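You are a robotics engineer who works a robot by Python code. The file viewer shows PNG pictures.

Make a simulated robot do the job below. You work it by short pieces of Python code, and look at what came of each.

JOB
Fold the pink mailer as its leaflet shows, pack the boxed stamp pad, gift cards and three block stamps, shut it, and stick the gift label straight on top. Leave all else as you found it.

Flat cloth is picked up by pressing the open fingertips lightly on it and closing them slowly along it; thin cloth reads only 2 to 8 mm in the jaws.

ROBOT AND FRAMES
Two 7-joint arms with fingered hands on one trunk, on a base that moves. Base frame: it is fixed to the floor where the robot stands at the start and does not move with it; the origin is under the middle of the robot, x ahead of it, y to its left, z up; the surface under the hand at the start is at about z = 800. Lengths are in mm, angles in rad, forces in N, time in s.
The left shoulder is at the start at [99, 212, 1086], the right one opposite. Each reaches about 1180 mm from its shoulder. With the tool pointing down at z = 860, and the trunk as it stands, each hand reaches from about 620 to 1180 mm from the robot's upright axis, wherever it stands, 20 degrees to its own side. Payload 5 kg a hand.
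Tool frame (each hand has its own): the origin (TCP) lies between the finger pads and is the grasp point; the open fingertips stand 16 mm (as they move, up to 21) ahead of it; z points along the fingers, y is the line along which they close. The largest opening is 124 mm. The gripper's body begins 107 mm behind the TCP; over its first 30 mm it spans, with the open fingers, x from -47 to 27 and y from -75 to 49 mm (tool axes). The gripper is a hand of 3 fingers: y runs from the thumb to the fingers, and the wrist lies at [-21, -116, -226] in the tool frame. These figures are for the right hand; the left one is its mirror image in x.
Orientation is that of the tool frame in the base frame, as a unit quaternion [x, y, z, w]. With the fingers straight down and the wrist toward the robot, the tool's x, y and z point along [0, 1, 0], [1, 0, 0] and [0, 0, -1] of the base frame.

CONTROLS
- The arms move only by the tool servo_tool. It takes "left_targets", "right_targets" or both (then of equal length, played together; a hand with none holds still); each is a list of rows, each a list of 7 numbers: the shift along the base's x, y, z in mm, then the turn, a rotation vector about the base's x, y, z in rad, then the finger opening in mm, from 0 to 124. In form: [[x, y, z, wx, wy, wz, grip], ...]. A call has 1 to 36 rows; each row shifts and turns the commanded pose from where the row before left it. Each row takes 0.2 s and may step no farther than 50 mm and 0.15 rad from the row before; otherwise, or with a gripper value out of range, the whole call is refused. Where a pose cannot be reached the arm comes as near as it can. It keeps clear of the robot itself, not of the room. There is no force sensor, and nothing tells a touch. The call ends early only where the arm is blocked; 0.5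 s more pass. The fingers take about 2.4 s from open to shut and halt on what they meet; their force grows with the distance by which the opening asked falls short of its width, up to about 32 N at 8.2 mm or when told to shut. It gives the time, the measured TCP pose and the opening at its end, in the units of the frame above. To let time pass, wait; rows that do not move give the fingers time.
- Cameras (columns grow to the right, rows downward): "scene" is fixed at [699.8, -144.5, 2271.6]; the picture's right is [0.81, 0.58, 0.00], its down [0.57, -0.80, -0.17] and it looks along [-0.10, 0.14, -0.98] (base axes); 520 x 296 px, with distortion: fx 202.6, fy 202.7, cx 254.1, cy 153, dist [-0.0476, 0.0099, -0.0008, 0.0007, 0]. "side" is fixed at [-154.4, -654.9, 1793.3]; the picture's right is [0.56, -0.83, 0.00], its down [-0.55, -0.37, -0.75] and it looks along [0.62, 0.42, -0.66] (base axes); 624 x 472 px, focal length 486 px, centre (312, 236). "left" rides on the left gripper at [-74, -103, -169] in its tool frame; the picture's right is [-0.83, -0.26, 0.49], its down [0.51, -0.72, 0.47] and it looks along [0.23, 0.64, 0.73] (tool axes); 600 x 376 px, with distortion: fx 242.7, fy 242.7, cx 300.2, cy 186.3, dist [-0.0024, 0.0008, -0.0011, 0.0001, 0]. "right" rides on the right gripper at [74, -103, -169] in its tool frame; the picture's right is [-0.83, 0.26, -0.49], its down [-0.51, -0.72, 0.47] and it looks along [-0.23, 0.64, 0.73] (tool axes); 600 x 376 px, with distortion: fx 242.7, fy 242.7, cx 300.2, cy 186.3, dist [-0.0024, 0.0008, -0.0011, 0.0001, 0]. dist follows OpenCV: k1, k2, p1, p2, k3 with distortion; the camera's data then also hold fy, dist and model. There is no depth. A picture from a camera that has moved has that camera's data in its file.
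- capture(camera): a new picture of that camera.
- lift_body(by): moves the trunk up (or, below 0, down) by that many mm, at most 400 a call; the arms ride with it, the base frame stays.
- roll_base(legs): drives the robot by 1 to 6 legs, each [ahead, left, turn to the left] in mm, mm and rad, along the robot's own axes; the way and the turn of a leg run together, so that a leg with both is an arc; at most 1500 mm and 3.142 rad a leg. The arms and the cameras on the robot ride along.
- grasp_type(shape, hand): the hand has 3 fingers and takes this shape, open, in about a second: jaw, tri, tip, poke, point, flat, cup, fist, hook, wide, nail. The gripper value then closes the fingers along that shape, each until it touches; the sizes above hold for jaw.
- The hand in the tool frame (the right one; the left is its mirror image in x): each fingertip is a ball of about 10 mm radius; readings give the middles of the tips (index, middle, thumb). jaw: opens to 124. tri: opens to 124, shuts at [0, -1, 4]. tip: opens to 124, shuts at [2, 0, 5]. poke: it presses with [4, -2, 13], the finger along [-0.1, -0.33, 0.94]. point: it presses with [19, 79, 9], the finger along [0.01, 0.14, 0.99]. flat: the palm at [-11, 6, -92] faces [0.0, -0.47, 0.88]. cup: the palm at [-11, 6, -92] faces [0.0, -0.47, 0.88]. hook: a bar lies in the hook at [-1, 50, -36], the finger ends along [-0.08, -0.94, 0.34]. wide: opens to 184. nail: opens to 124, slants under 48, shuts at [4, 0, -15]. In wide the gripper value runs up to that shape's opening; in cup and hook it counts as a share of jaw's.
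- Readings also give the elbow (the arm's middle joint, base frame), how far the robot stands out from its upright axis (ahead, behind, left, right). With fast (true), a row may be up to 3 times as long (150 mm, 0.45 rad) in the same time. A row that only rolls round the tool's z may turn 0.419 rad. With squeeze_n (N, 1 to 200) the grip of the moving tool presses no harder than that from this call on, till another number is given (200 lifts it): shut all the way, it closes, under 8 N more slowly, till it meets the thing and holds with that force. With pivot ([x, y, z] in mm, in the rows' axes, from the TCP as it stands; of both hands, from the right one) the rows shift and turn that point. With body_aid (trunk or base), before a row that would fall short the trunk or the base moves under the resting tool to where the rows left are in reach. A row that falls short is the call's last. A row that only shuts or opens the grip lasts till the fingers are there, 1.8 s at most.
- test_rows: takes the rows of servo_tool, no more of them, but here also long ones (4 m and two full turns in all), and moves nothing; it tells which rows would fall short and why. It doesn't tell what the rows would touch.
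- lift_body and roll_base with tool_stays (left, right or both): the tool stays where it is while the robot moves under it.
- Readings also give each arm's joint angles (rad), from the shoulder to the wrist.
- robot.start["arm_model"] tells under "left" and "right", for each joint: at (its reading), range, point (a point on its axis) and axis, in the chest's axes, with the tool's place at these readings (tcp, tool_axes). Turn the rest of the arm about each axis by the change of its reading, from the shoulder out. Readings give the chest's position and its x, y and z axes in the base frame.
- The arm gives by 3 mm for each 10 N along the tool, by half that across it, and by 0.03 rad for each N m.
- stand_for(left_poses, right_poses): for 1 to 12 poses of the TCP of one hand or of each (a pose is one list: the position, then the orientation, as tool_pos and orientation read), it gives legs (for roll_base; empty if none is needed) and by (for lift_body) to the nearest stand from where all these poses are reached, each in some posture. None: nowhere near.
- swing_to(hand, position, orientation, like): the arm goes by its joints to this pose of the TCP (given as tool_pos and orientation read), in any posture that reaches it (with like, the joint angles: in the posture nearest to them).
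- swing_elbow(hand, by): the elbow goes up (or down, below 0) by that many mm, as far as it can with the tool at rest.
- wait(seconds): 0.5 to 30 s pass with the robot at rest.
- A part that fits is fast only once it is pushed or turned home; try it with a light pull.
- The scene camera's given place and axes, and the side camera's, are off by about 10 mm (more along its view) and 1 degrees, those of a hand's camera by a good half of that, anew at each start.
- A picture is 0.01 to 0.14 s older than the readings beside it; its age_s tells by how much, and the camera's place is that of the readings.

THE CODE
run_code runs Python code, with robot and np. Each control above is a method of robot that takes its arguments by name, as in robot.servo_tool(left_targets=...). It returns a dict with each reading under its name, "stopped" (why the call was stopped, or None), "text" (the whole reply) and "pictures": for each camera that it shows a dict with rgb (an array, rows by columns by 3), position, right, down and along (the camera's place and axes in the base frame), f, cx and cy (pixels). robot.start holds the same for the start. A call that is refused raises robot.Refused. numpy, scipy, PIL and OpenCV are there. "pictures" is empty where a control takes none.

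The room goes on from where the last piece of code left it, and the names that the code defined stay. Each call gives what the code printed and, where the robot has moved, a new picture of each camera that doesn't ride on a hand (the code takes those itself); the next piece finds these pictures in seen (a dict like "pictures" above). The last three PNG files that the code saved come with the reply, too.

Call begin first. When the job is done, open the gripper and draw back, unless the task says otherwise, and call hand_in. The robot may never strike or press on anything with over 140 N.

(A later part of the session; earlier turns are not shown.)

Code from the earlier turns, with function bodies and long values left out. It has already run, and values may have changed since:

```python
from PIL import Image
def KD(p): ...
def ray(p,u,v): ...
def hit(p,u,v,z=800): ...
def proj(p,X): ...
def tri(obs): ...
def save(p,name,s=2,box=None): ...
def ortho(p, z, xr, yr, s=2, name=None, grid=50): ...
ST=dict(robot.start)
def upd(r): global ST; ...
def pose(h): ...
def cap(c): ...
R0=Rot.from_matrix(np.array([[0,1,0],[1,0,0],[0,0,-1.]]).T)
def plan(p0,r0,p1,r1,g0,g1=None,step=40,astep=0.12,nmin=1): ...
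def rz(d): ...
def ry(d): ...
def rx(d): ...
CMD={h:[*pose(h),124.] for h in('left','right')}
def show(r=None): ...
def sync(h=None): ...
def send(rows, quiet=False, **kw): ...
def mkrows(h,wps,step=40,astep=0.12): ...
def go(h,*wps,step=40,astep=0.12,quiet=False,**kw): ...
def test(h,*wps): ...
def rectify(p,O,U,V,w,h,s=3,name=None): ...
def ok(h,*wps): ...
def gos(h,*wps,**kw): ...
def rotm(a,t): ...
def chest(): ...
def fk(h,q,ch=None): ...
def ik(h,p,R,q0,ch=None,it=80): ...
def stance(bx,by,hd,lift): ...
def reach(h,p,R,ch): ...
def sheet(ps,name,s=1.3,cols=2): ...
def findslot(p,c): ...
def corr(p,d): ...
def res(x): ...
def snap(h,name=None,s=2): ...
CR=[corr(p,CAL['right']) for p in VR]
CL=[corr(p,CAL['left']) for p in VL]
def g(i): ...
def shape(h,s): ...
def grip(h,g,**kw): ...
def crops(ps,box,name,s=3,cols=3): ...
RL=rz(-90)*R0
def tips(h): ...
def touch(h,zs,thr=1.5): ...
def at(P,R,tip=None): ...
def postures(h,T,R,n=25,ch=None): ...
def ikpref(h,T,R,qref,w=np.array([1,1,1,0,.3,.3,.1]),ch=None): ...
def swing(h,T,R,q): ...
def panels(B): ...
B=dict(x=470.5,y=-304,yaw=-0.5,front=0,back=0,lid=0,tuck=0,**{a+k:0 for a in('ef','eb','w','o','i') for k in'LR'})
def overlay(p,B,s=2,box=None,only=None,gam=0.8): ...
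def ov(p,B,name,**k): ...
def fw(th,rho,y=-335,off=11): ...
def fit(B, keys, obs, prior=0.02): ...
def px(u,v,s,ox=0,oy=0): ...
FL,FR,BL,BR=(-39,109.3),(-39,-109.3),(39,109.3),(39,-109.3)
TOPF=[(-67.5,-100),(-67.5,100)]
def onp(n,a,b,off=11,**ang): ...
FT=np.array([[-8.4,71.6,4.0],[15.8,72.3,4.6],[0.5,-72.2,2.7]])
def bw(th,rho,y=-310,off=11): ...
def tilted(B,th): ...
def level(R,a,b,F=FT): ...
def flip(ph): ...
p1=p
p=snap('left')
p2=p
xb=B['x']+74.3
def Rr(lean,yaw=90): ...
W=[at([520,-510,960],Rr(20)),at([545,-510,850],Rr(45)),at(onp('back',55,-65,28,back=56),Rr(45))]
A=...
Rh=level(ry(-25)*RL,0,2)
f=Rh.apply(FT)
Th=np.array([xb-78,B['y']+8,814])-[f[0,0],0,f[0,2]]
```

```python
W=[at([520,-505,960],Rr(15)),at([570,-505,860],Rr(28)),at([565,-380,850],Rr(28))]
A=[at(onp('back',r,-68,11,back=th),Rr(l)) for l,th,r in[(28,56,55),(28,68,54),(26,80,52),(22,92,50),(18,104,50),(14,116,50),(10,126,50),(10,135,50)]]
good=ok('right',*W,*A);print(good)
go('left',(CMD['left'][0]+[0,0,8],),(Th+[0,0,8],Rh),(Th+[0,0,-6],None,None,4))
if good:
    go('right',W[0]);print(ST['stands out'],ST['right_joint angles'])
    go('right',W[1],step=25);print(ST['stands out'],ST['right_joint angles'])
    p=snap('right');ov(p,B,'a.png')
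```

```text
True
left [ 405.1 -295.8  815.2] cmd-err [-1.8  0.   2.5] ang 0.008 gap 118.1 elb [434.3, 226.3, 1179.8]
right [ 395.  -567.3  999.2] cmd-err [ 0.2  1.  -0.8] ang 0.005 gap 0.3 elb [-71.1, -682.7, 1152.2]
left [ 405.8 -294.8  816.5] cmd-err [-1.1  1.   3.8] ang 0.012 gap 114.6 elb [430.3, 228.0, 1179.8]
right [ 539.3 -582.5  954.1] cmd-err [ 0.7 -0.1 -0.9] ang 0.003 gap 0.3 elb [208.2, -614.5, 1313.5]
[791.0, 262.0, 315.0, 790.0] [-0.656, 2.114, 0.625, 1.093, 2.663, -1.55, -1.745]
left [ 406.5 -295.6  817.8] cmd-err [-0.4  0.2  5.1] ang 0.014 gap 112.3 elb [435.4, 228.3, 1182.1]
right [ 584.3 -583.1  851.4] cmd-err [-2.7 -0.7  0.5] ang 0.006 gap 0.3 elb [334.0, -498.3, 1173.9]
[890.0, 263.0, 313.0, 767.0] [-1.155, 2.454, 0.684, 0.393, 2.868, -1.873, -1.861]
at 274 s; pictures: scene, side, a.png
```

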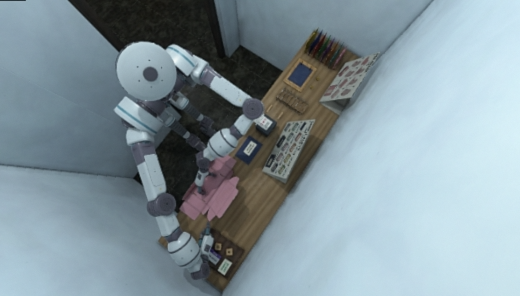

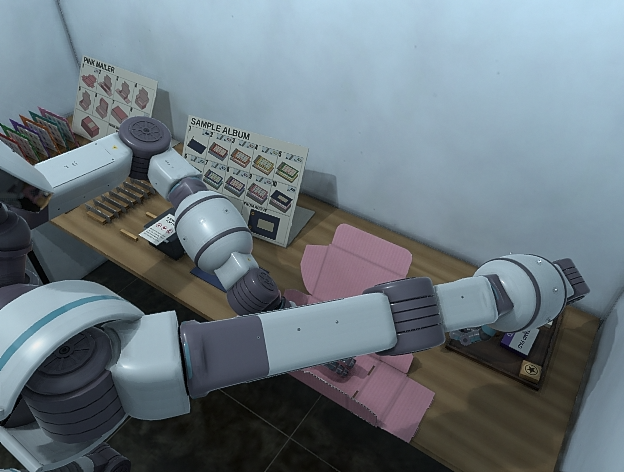

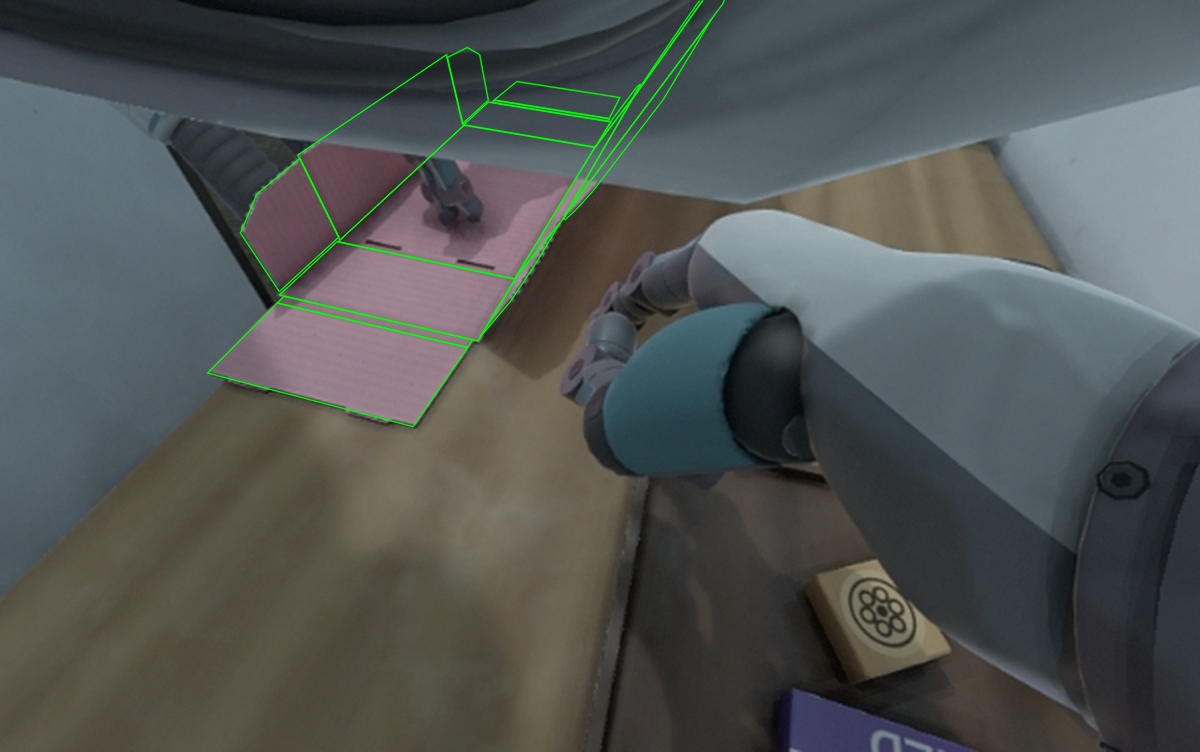

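```python
print(ok('right',W[2],*A))
go('right',W[2],step=20);print(ST['right_joint angles'])
go('right',*A[:4],step=8);print(ST['right_joint angles'],tips('right')[0],onp('back',50,-68,11,back=92))
B['back']=92
p=snap('right');ov(p,B,'a.png');p=snap('left');ov(p,B,'b.png')
```

```text
True
left [ 404.6 -295.5  818.7] cmd-err [-2.3  0.3  6. ] ang 0.003 gap 109.3 elb [431.2, 230.3, 1183.2]
right [ 581.5 -457.3  839.9] cmd-err [-0.5  0.1 -1. ] ang 0.002 gap 0.3 elb [313.0, -532.3, 1225.8]
[-1.058, 2.353, 0.867, 0.901, 2.69, -1.578, -1.592]
left [ 404.5 -295.6  818.8] cmd-err [-2.4  0.2  6.1] ang 0.003 gap 111.0 elb [431.2, 230.3, 1183.2]
right [ 507.1 -448.2  843.7] cmd-err [ 0.9  0.8 -1.4] ang 0.007 gap 119.0 elb [225.7, -608.8, 1261.1]
[-0.909, 2.114, 0.834, 1.333, 2.559, -1.335, -1.524] [ 489.8 -369.7  850. ] [ 488.3 -371.6  852.4]
at 282 s; pictures: scene, side, a.png, b.png
```

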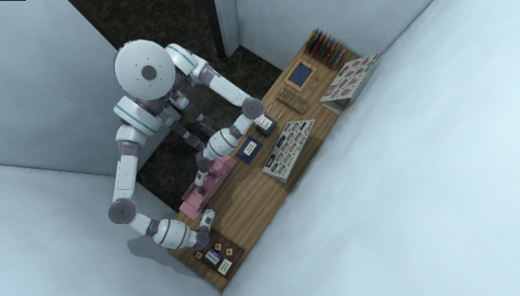

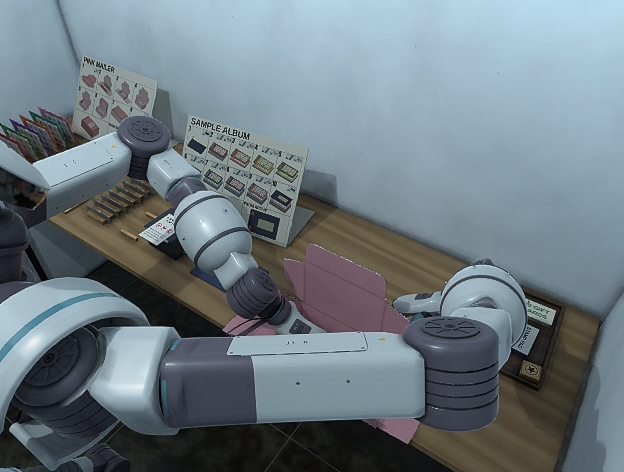

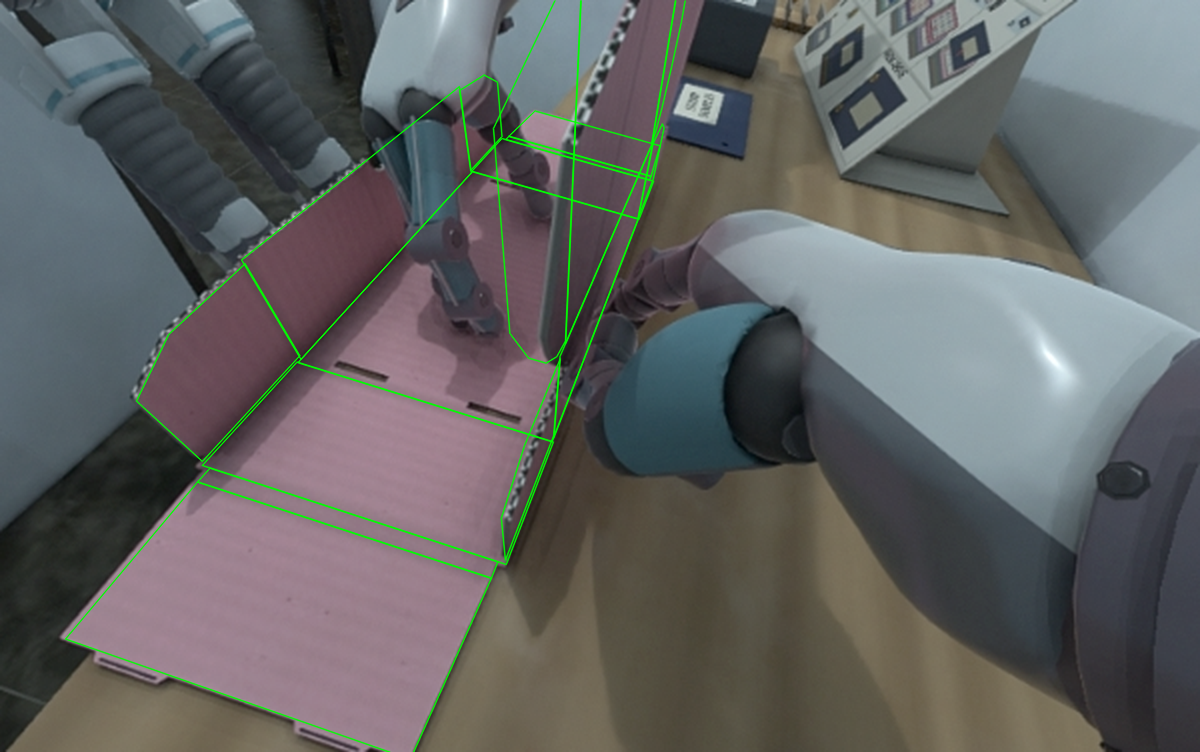

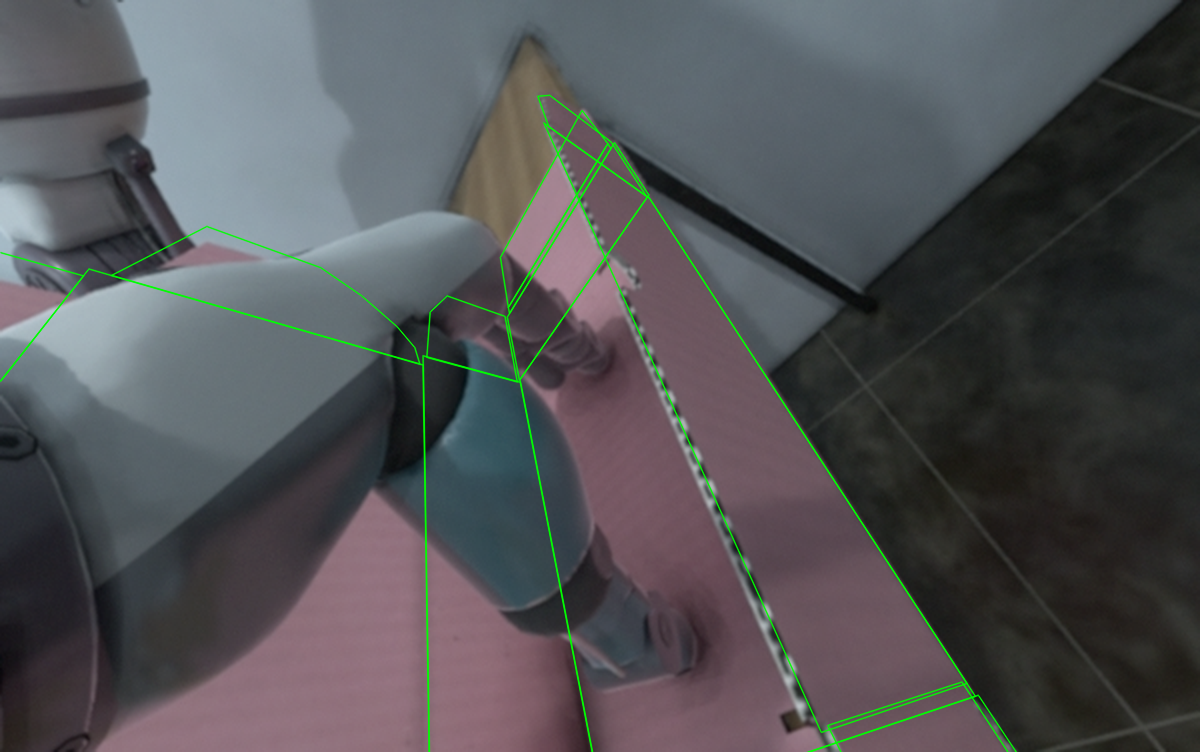

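```python
A=[at(onp('back',r,-68,10,back=th),Rr(l)) for l,th,r in[(18,104,50),(14,116,50),(10,126,50),(10,135,50)]]
gos('right',*A,step=6)
upd(robot.wait(seconds=1))
B['back']=133;p=snap('right');ov(p,B,'a.png',only=['base','back','ebR','front','oR'])
gos('right',*[at(onp('back',r,-68,11,back=th),Rr(l)) for l,th,r in[(12,120,50),(16,105,50),(20,90,50),(22,72,52)]],step=8)
B['back']=90;p1=snap('right');ov(p1,B,'b.png',only=['base','back','ebR','front','oR','lid'])
```

```text
left [ 404.4 -294.2  817.4] cmd-err [-2.5  1.6  4.7] ang 0.017 gap 109.8 elb [434.8, 224.2, 1186.1]
right [ 471.1 -449.6  842.9] cmd-err [ 1.3 -0.5  1.8] ang 0.014 gap 0.0 elb [147.0, -652.8, 1263.1]
left [ 404.5 -295.5  819.5] cmd-err [-2.4  0.3  6.8] ang 0.004 gap 109.9 elb [431.8, 230.6, 1181.5]
right [ 522.3 -449.9  840.9] cmd-err [-1.2 -1.   0.1] ang 0.004 gap 0.0 elb [239.3, -595.7, 1256.0]
at 290 s; pictures: scene, side, a.png, b.png
```

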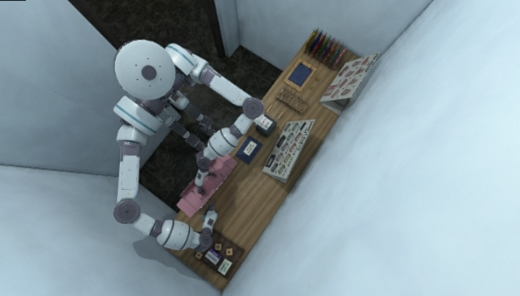

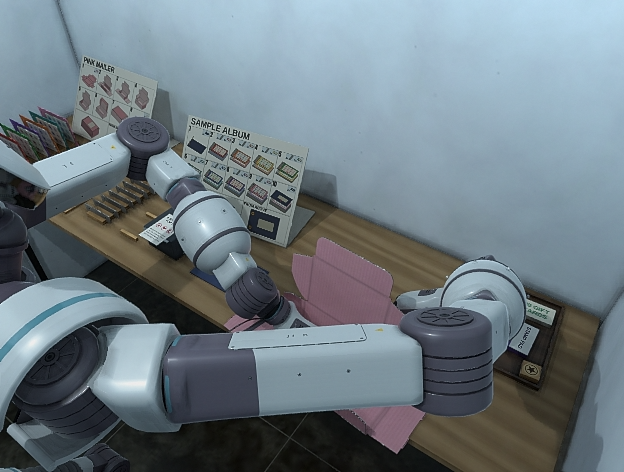

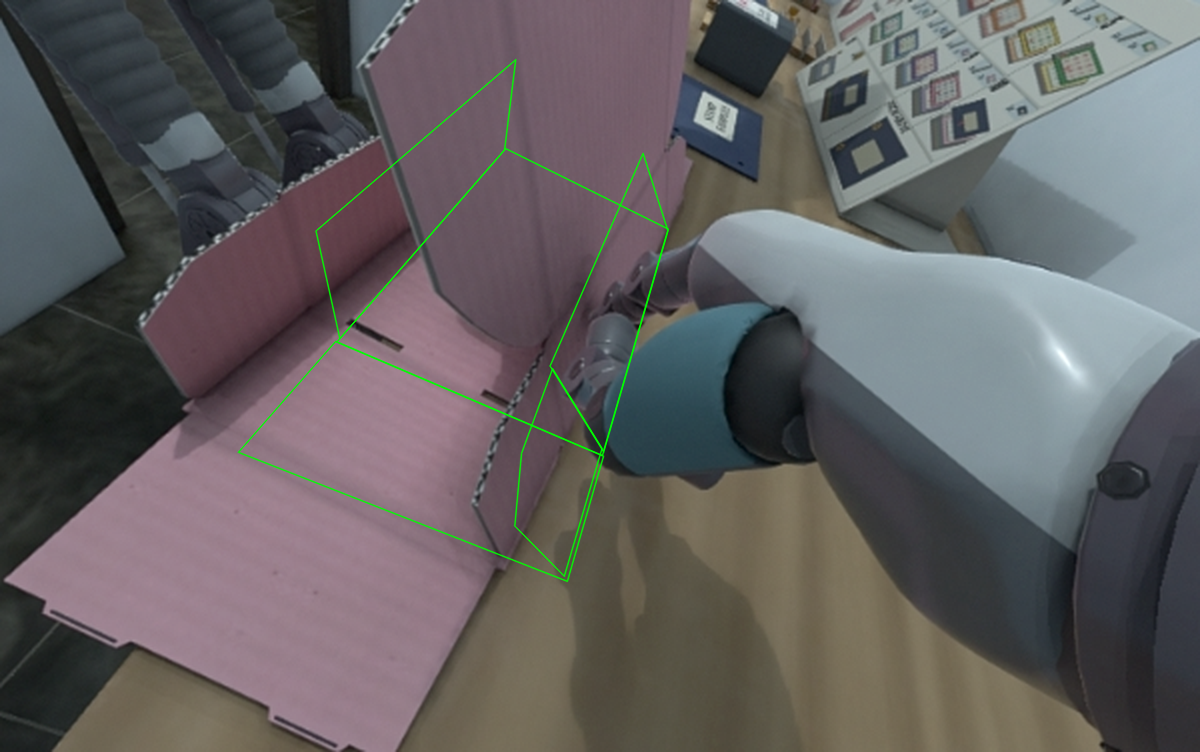

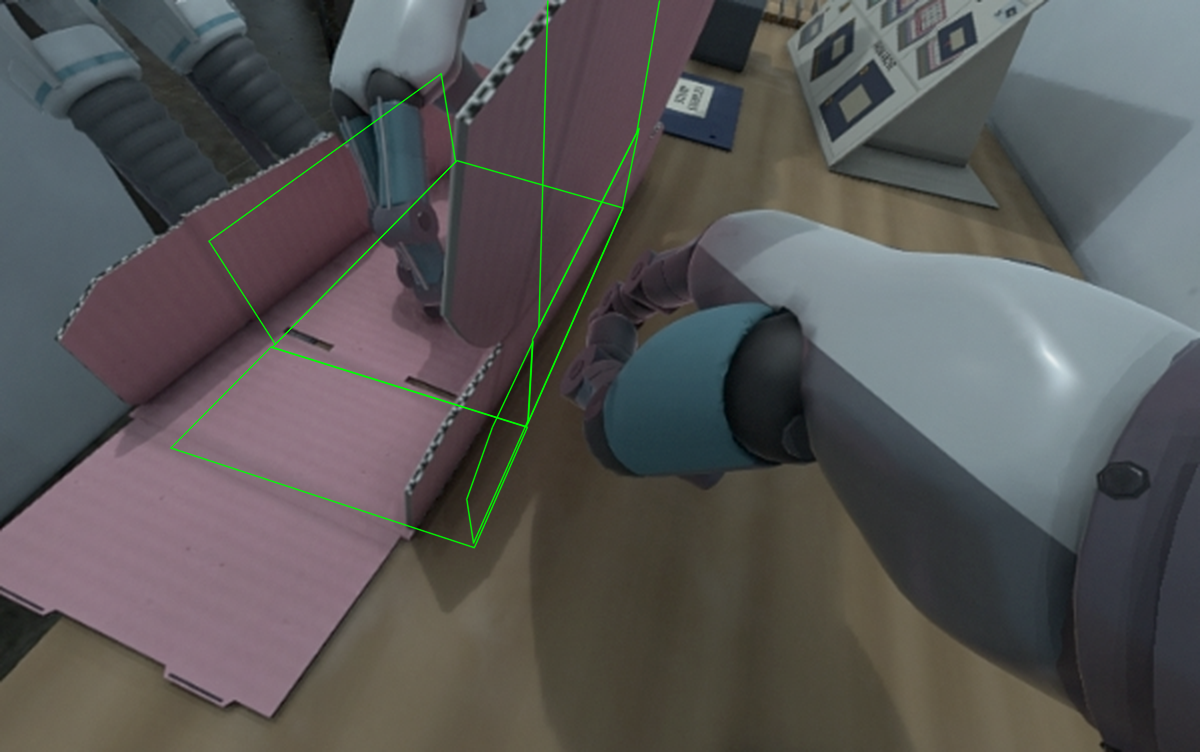

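```python
p2=snap('left');pS=cap('side')
B['yaw']=-6;B['x']=398
fit(B,['x','y','yaw','front','back','lid'],[(p1,'base',FR,px(309,339,2)),(p1,'iR',(68,66),px(272,716,2)),(p1,'oR',(75,68),px(413,538,2)),(p1,'oR',(-75,68),px(131,414,2)),(p1,'efR',(-49,70),px(58,342,2)),(p1,'ebR',(49,70),px(408,494,2)),(p1,'wR',(117,58),px(462,122,2)),(p1,'wR',(62,58),px(446,312,2))][:0]+
 [(p1,'base',FR,px(309,339,2)),(p1,'iR',(68,-66),px(272,716,2)),(p1,'oR',(75,-68),px(413,538,2)),(p1,'oR',(-75,-68),px(131,414,2)),(p1,'efR',(-49,-70),px(58,342,2)),(p1,'ebR',(49,-70),px(408,494,2)),(p1,'wR',(117,-58),px(462,122,2)),(p1,'wR',(62,-58),px(446,312,2))])
ov(p1,B,'a.png');ov(p2,B,'b.png')
```

```text
{'x': 391.8, 'y': -301.6, 'yaw': -4.6, 'front': 85.5, 'back': 82.1, 'lid': -1.7} res [-0.4  0.1  1.2 -0.3 -0.8 -1.6  1.2  0.3 -0.2  0.5 -0.3 -1.5 -0.4 -0.1 -0.3  3.1]
at 292 s; pictures: a.png, b.png
```

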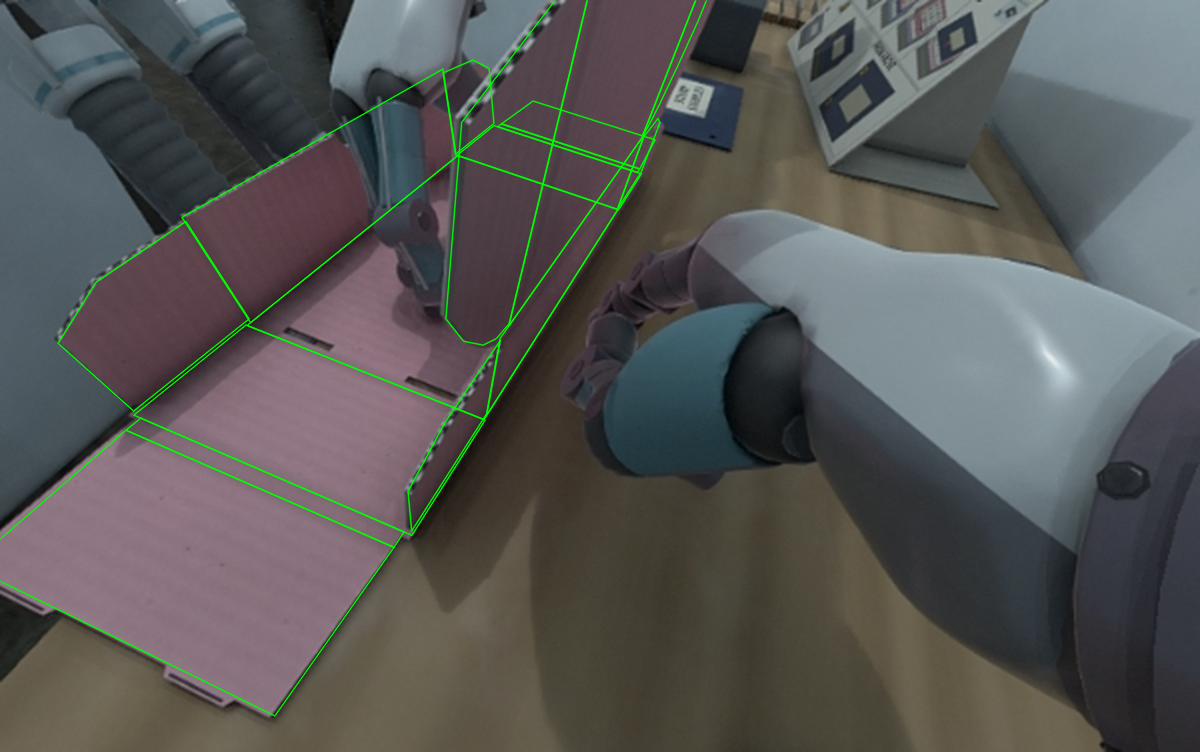

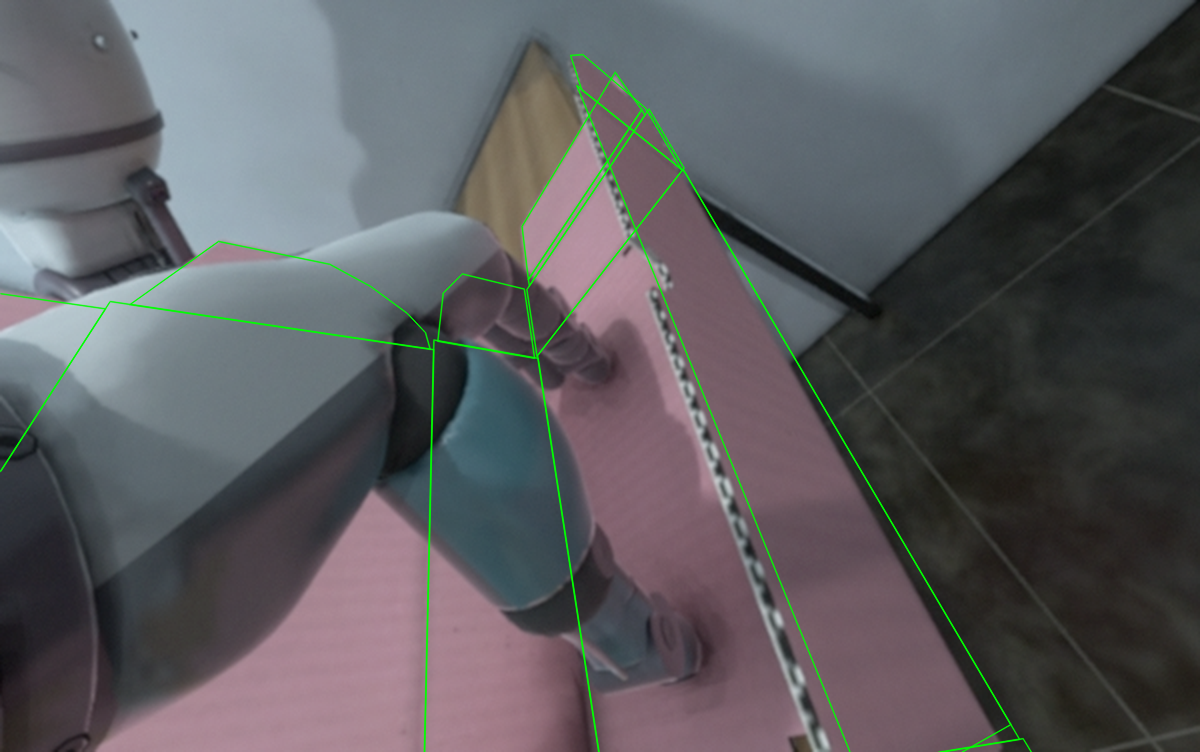

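```python
gos('right',at([530,-400,860],Rr(20)),at([530,-505,870],Rr(15)),at([490,-505,960],Rr(5)),step=25);print(ST['right_joint angles'],ST['stands out'])
gos('right',at([400,-500,960],rz(65)*R0));print(ST['right_joint angles'],ST['stands out'])
Rq=ry(-10)*rz(-84.5)*R0;Rq=level(Rq,0,2);f=Rq.apply(FT);print(f)
# middle finger and thumb push the back wall's foot
xk=409+74.3
Tq=np.array([xk-11.5-f[1,0],-303,820-f[0,2]])
go('left',(CMD['left'][0]+[0,0,14],),(Tq+[-60,0,0],Rq),(Tq+[-35,0,0],None,None,10),(Tq,None,None,4))
p1=snap('right');B['x']=409;B['yaw']=0;ov(p1,B,'a.png');print(tips('left'))
```

```text
left [ 405.  -295.2  819. ] cmd-err [-1.9  0.6  6.3] ang 0.002 gap 109.3 elb [430.5, 226.4, 1184.7]
right [ 509.8 -580.6  958.7] cmd-err [0.6 1.8 0.4] ang 0.006 gap 0.0 elb [118.2, -658.9, 1281.1]
[-0.686, 1.873, 0.892, 1.328, 2.412, -1.442, -1.672] [712.0, 260.0, 316.0, 797.0]
left [ 405.1 -295.5  819.2] cmd-err [-1.8  0.3  6.5] ang 0.003 gap 109.3 elb [430.5, 226.4, 1184.7]
right [ 380.4 -579.5  958.8] cmd-err [-4.4 -1.2 -1.2] ang 0.002 gap 0.0 elb [-88.8, -685.0, 1176.3]
[-0.469, 1.36, 0.953, 1.805, 2.032, -1.299, -1.152] [626.0, 260.0, 316.0, 810.0]
[[ -0.8 -72.1  -4. ]
 [ 23.1 -70.5  -0.4]
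 [ -5.9  71.9  -4. ]]
left [ 447.8 -302.4  824.1] cmd-err [-0.9  0.6  0.1] ang 0.002 gap 117.2 elb [434.3, 228.6, 1217.5]
right [ 382.1 -580.   958.8] cmd-err [-2.7 -1.7 -1.2] ang 0.002 gap 0.0 elb [-91.2, -687.3, 1174.6]
[[ 446.  -374.1  820.2]
 [ 470.2 -372.2  823.4]
 [ 441.7 -230.6  820.9]]
at 304 s; pictures: scene, side, a.png
```

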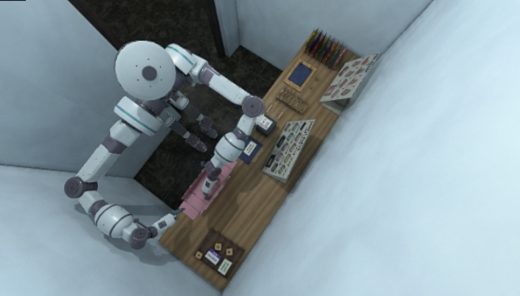

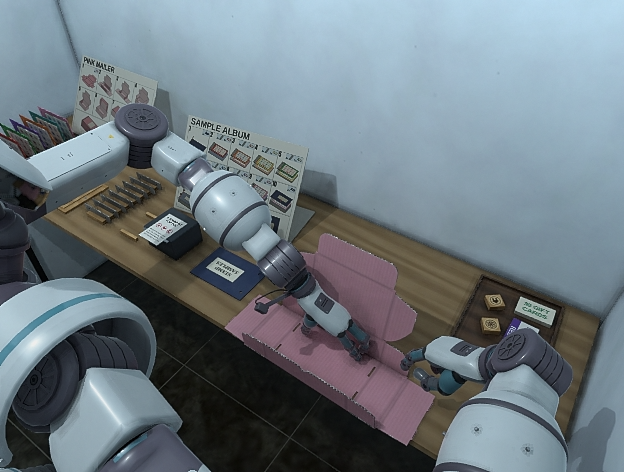

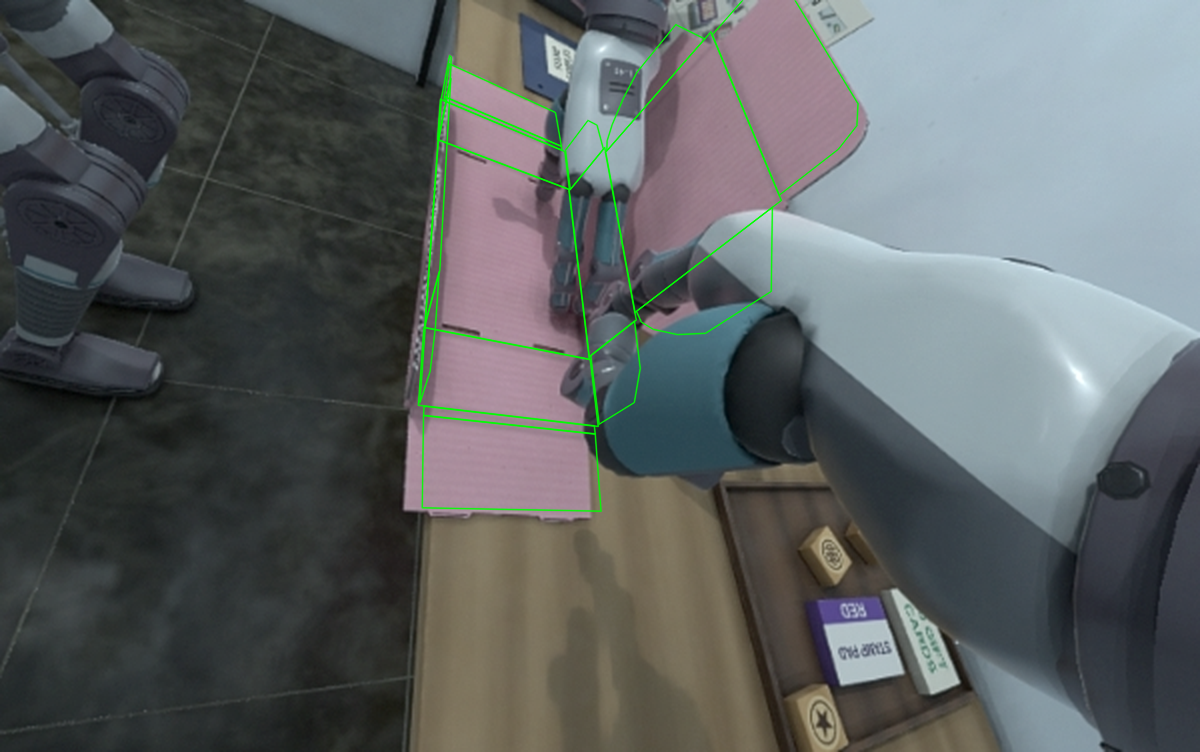

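```python
fit(B,['x','y','yaw'],[(p1,'base',FR,px(461,329,2)),(p1,'base',BR,px(548,348,2)),(p1,'base',FL,px(472,156,2)),(p1,'iR',(68,-66),px(590,516,2)),(p1,'iR',(-68,-66),px(404,510,2))])
def hold(h,dx,dy,g,press=7,lean=0,tilt=0,pre=True):
    s=1 if h=='right' else -1
    R=rz(B['yaw'])*ry(lean)*rz(90*s)*ry(-tilt)*R0
    P=np.array([B['x'],B['y'],0])+rz(B['yaw']).apply([dx,dy,0])
    if pre:
        go(h,(P+[0,0,845],R,g),quiet=True);upd(robot.wait(seconds=0.6))
    f=R.apply(np.array(ST[h+'_fingertips']));z=813.8-f[:,2].min()
    go(h,(P+[0,0,z+5],R,g,10),(P+[0,0,z-press],R,g,4))
go('left',(CMD['left'][0]+[-25,0,10],),quiet=True)
hold('left',0,35,100,lean=-3)
p1=snap('right');ov(p1,B,'a.png');p2=snap('left');ov(p2,B,'b.png');print(tips('left'))
```

```text
{'x': 405.2, 'y': -304.4, 'yaw': -1.5} res [-0.1  0.3 -0.1  0.4 -0.4  0.5 -0.2  0.2  0.3 -0.7]
left [ 403.5 -269.4  818. ] cmd-err [-2.6  0.1  5.6] ang 0.009 gap 99.2 elb [436.9, 248.2, 1224.7]
right [ 381.5 -579.8  958. ] cmd-err [-3.3 -1.5 -2. ] ang 0.002 gap 0.0 elb [-91.4, -688.6, 1176.0]
[[ 394.5 -328.1  812.9]
 [ 417.3 -330.5  815.9]
 [ 405.  -209.8  814. ]]
at 310 s; pictures: scene, side, a.png, b.png
```

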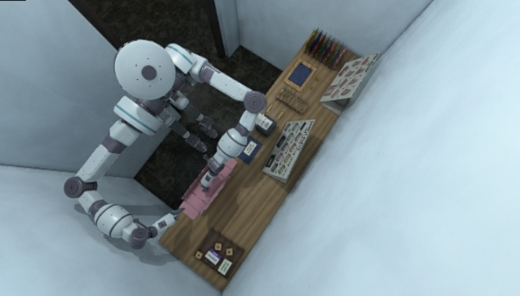

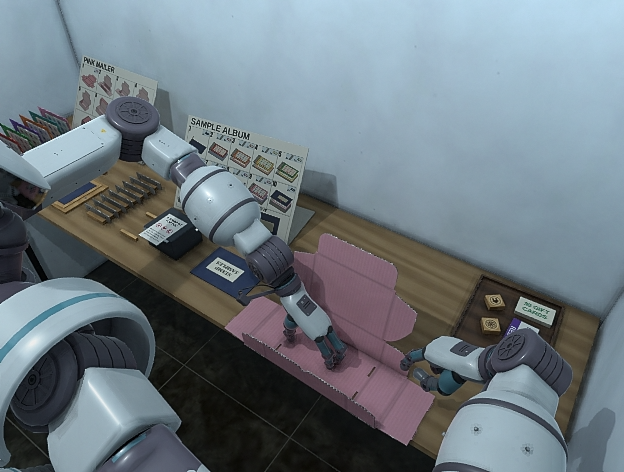

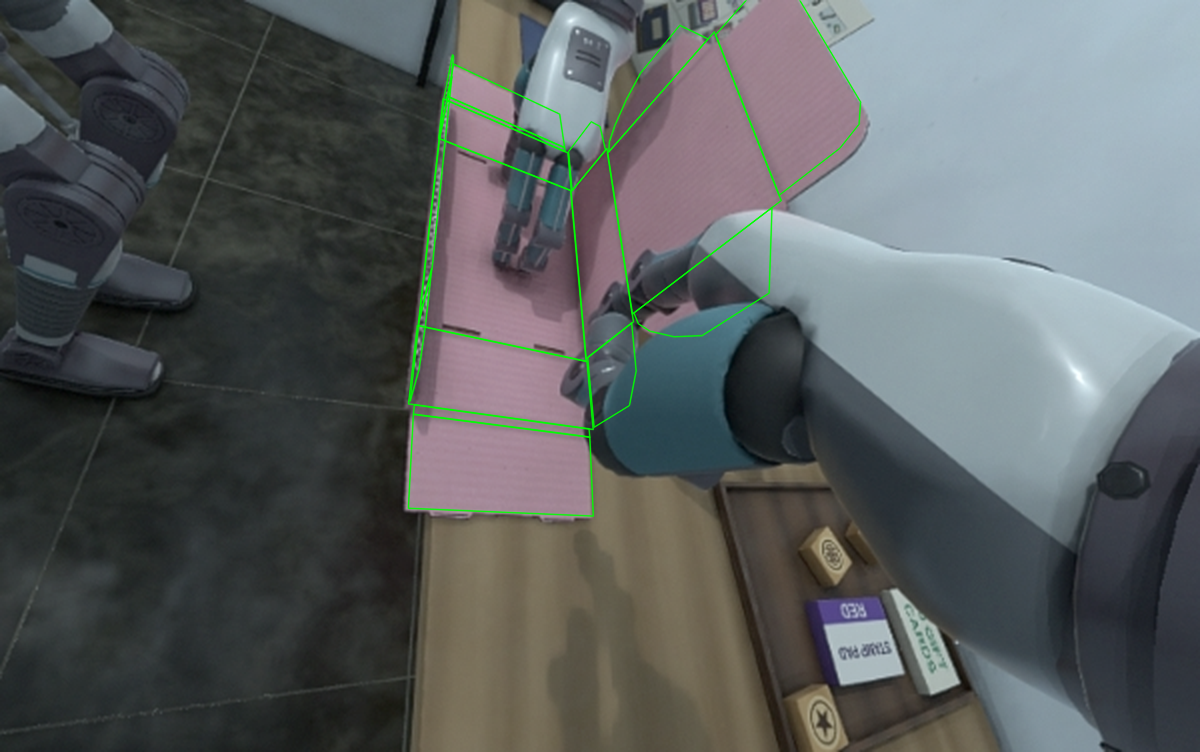

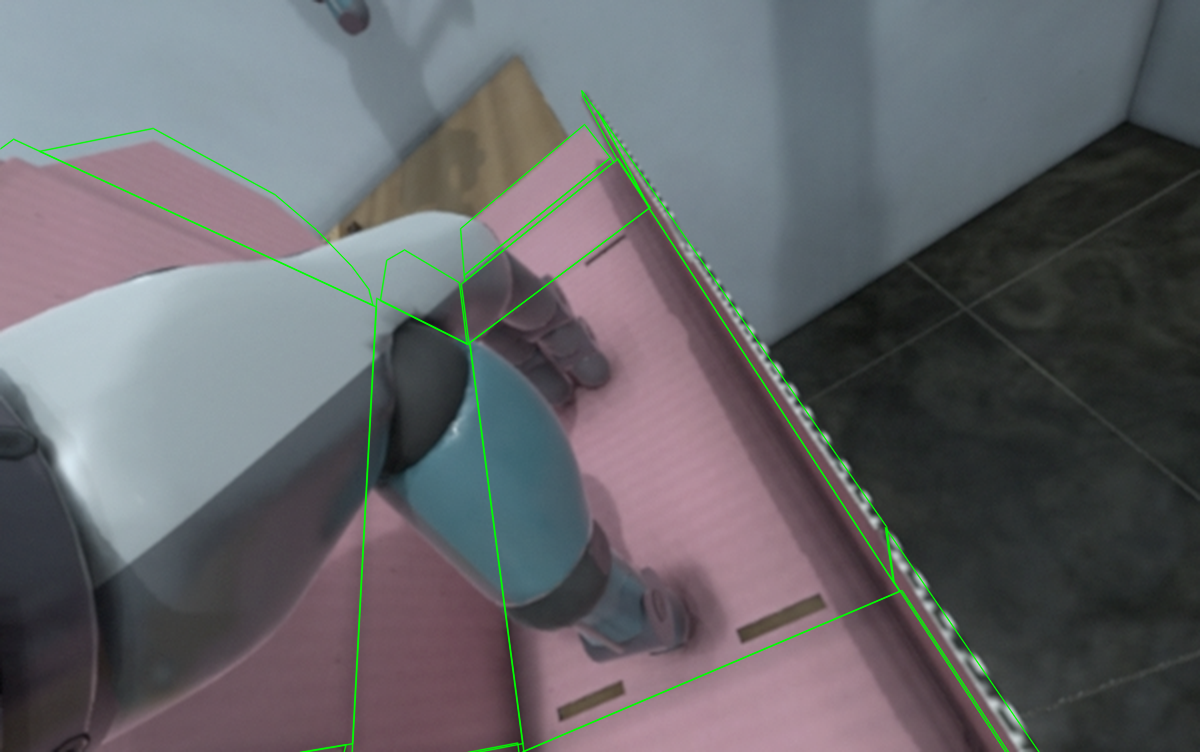

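```python
Re=rz(55)*ry(-12)*R0
def ear(n,th,rho=52,h=38,off=11):
    s=1 if n[2]=='L' else -1
    return onp(n,-h if n[1]=='f' else h,s*rho,off,**{n:th})
P0=ear('efR',0,off=26)
gos('right',at([P0[0],P0[1],920],Re),at(P0,Re),step=25);print(ST['stands out'],ST['right_joint angles'])
gos('right',*[at(ear('efR',t),Re) for t in(0,15,30,45,60,75,90,105,120,135)],step=8)
B['efR']=135;p2=snap('left');a=overlay(p2,B,s=1.5,only=['base','front','efR']);p1=snap('right');b=overlay(p1,B,s=1.5,only=['base','front','efR'])
gos('right',*[at(ear('efR',t),Re) for t in(120,105,90,75,60)],step=12)
B['efR']=90;p2=snap('left');c=overlay(p2,B,s=1.5,only=['base','front','efR']);p1=snap('right');d=overlay(p1,B,s=1.5,only=['base','front','efR'])
def quad(*ims,name='a.png'):
    ims=list(ims)
    if len(ims)%2:ims.append(ims[0]*0)
    Image.fromarray(np.vstack([np.hstack(ims[i:i+2]) for i in range(0,len(ims),2)])).save(name)
quad(a,b,c,d)
```

```text
left [ 403.4 -269.2  818.3] cmd-err [-2.7  0.3  5.9] ang 0.006 gap 96.3 elb [435.5, 245.5, 1225.9]
right [ 268.7 -540.3  821.3] cmd-err [-1.4 -1.  -0.5] ang 0.006 gap 0.0 elb [-239.3, -615.8, 1068.0]
[653.0, 260.0, 328.0, 779.0] [-0.482, 0.953, 0.805, 1.962, 1.967, -1.115, -1.267]
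left [ 403.7 -269.4  818.1] cmd-err [-2.4  0.1  5.7] ang 0.006 gap 97.1 elb [434.3, 248.7, 1227.8]
right [ 341.9 -460.1  828.6] cmd-err [-0.6  0.1  1.3] ang 0.003 gap 118.7 elb [-169.5, -652.5, 1098.3]
left [ 403.7 -269.4  818.1] cmd-err [-2.4  0.1  5.7] ang 0.006 gap 97.2 elb [434.3, 248.7, 1227.8]
right [ 335.9 -525.3  827.8] cmd-err [ 0.1 -0.8  0.9] ang 0.003 gap 0.3 elb [-180.7, -647.3, 1086.1]
at 320 s; pictures: scene, side, a.png
```

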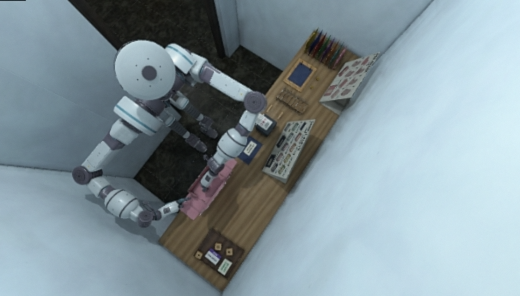

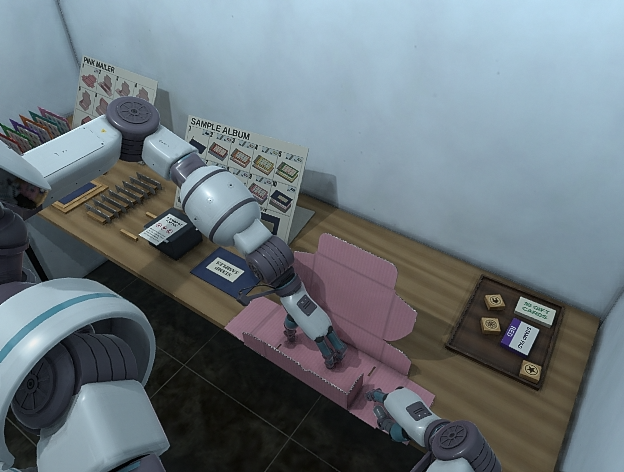

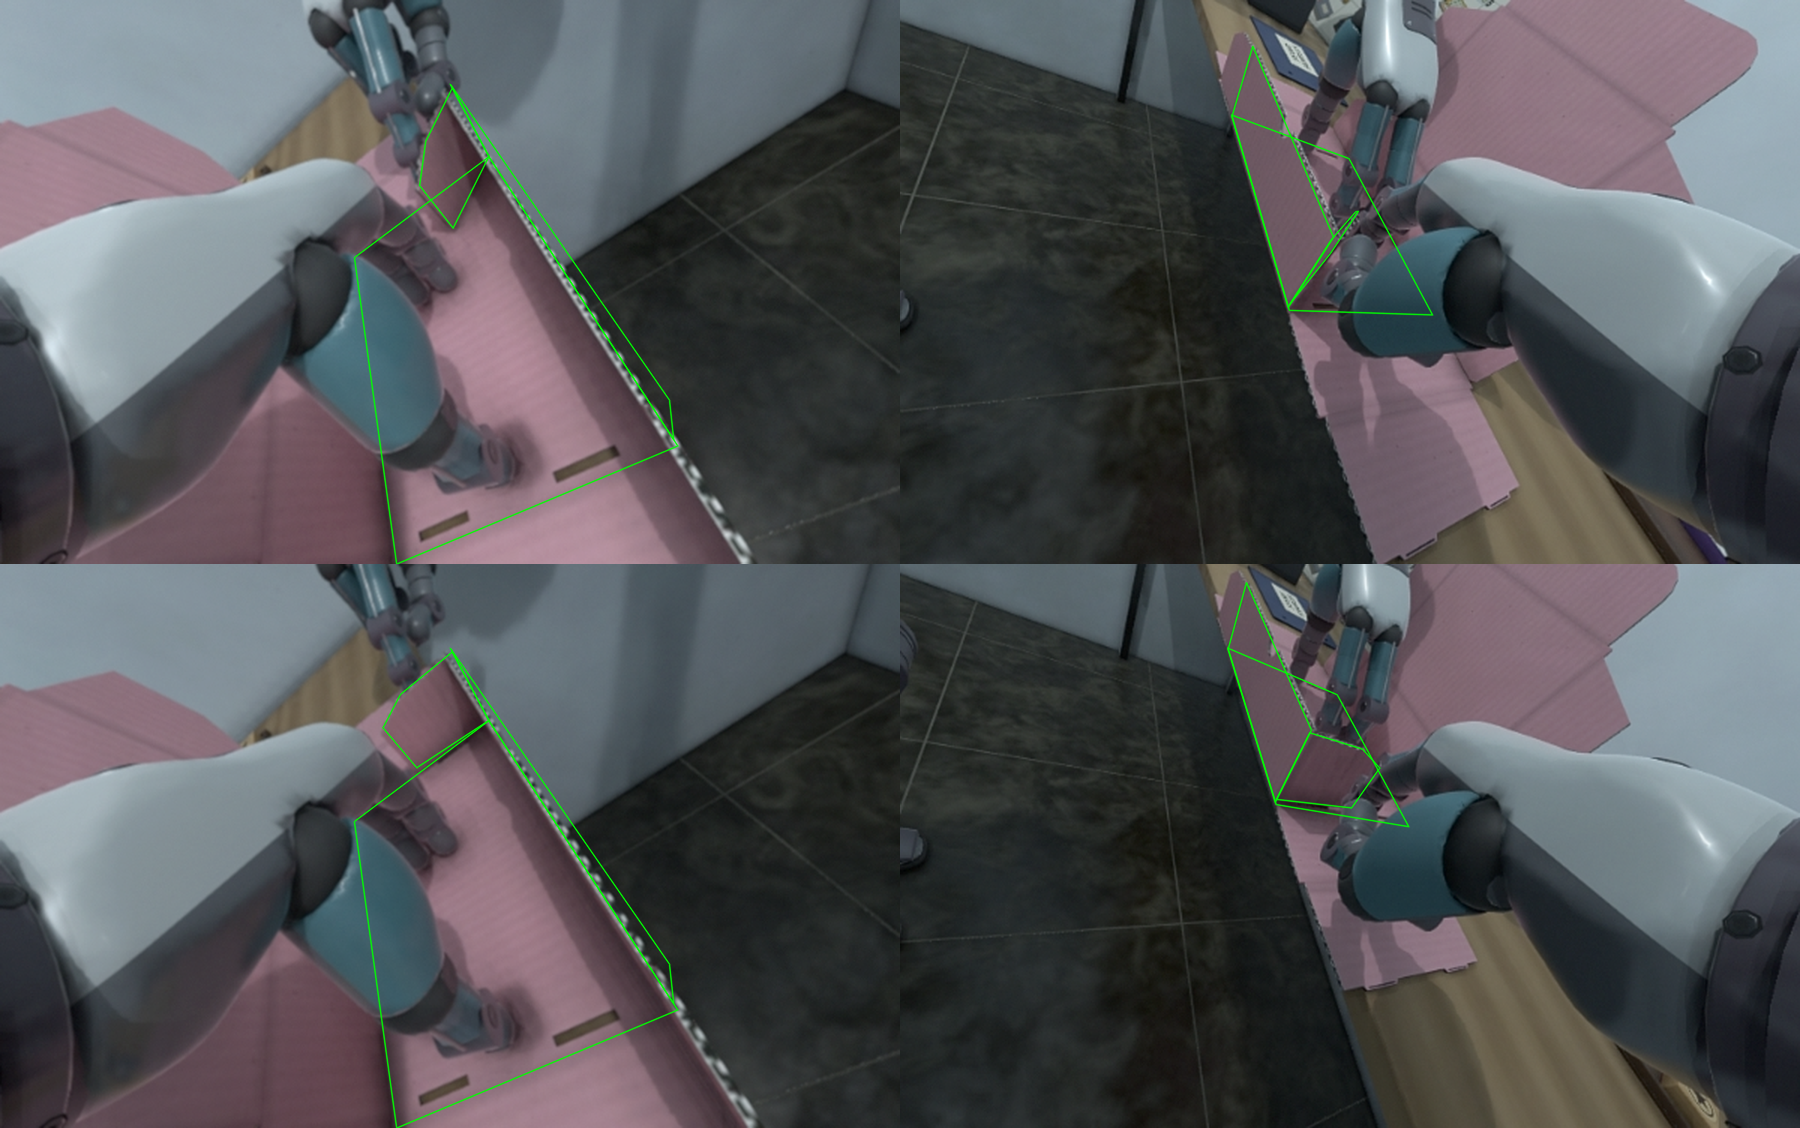

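```python
def Rb_(lean,s=1,tilt=8): return ry(lean)*rz(90*s)*ry(-tilt)*R0
P0=ear('ebR',0,rho=56,off=24);Pout=ear('ebR',0,rho=92,off=24);Pin=ear('ebR',0,rho=92,off=-40)
W=[at(Pin,Rb_(0)),at(Pout,Rb_(12)),at(P0,Rb_(14))]
A=[at(ear('ebR',t,rho=r),Rb_(l)) for t,l,r in[(0,14,56),(15,12,56),(30,8,55),(45,3,54),(60,-3,52),(75,-8,52),(90,-14,52),(105,-18,52),(120,-22,52),(135,-24,52)]]
print(ok('right',*W,*A))
gos('right',*W,step=20);print(ST['stands out'],ST['right_joint angles'])
p1=snap('right');e=overlay(p1,B,s=1.5,only=['base','back','ebR','wR'])
gos('right',*A,step=8)
B['ebR']=135;p2=snap('left');a=overlay(p2,B,s=1.5,only=['base','back','ebR']);p1=snap('right');b=overlay(p1,B,s=1.5,only=['base','back','ebR'])
gos('right',*[at(ear('ebR',t),Rb_(l)) for t,l in[(120,-22),(105,-18),(90,-14),(75,-10),(60,-10)]],step=12)
B['ebR']=90;p1=snap('right');d=overlay(p1,B,s=1.5,only=['base','back','ebR'])
quad(e,a,b,d)
```

```text
True
left [ 405.6 -270.8  818.2] cmd-err [-0.5 -1.3  5.8] ang 0.008 gap 99.4 elb [434.9, 248.1, 1231.0]
right [ 519.3 -552.6  822.1] cmd-err [-0.8 -0.4  0.9] ang 0.003 gap 0.3 elb [221.9, -610.1, 1252.5]
[768.0, 261.0, 328.0, 790.0] [-0.918, 2.115, 0.663, 1.072, 2.831, -1.412, -1.918]
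left [ 405.5 -270.8  818.4] cmd-err [-0.6 -1.3  6. ] ang 0.008 gap 99.8 elb [435.0, 248.8, 1232.1]
right [ 460. -465.  845.] cmd-err [-0.4  0.5  1.3] ang 0.004 gap 0.3 elb [0.6, -690.1, 1227.0]
left [ 405.6 -270.7  818.5] cmd-err [-0.5 -1.2  6.1] ang 0.012 gap 99.2 elb [434.1, 246.6, 1232.8]
right [ 460.6 -530.8  837.2] cmd-err [-1.9 -0.7 -0.6] ang 0.002 gap 119.0 elb [55.2, -681.8, 1250.6]
at 330 s; pictures: scene, side, a.png
```

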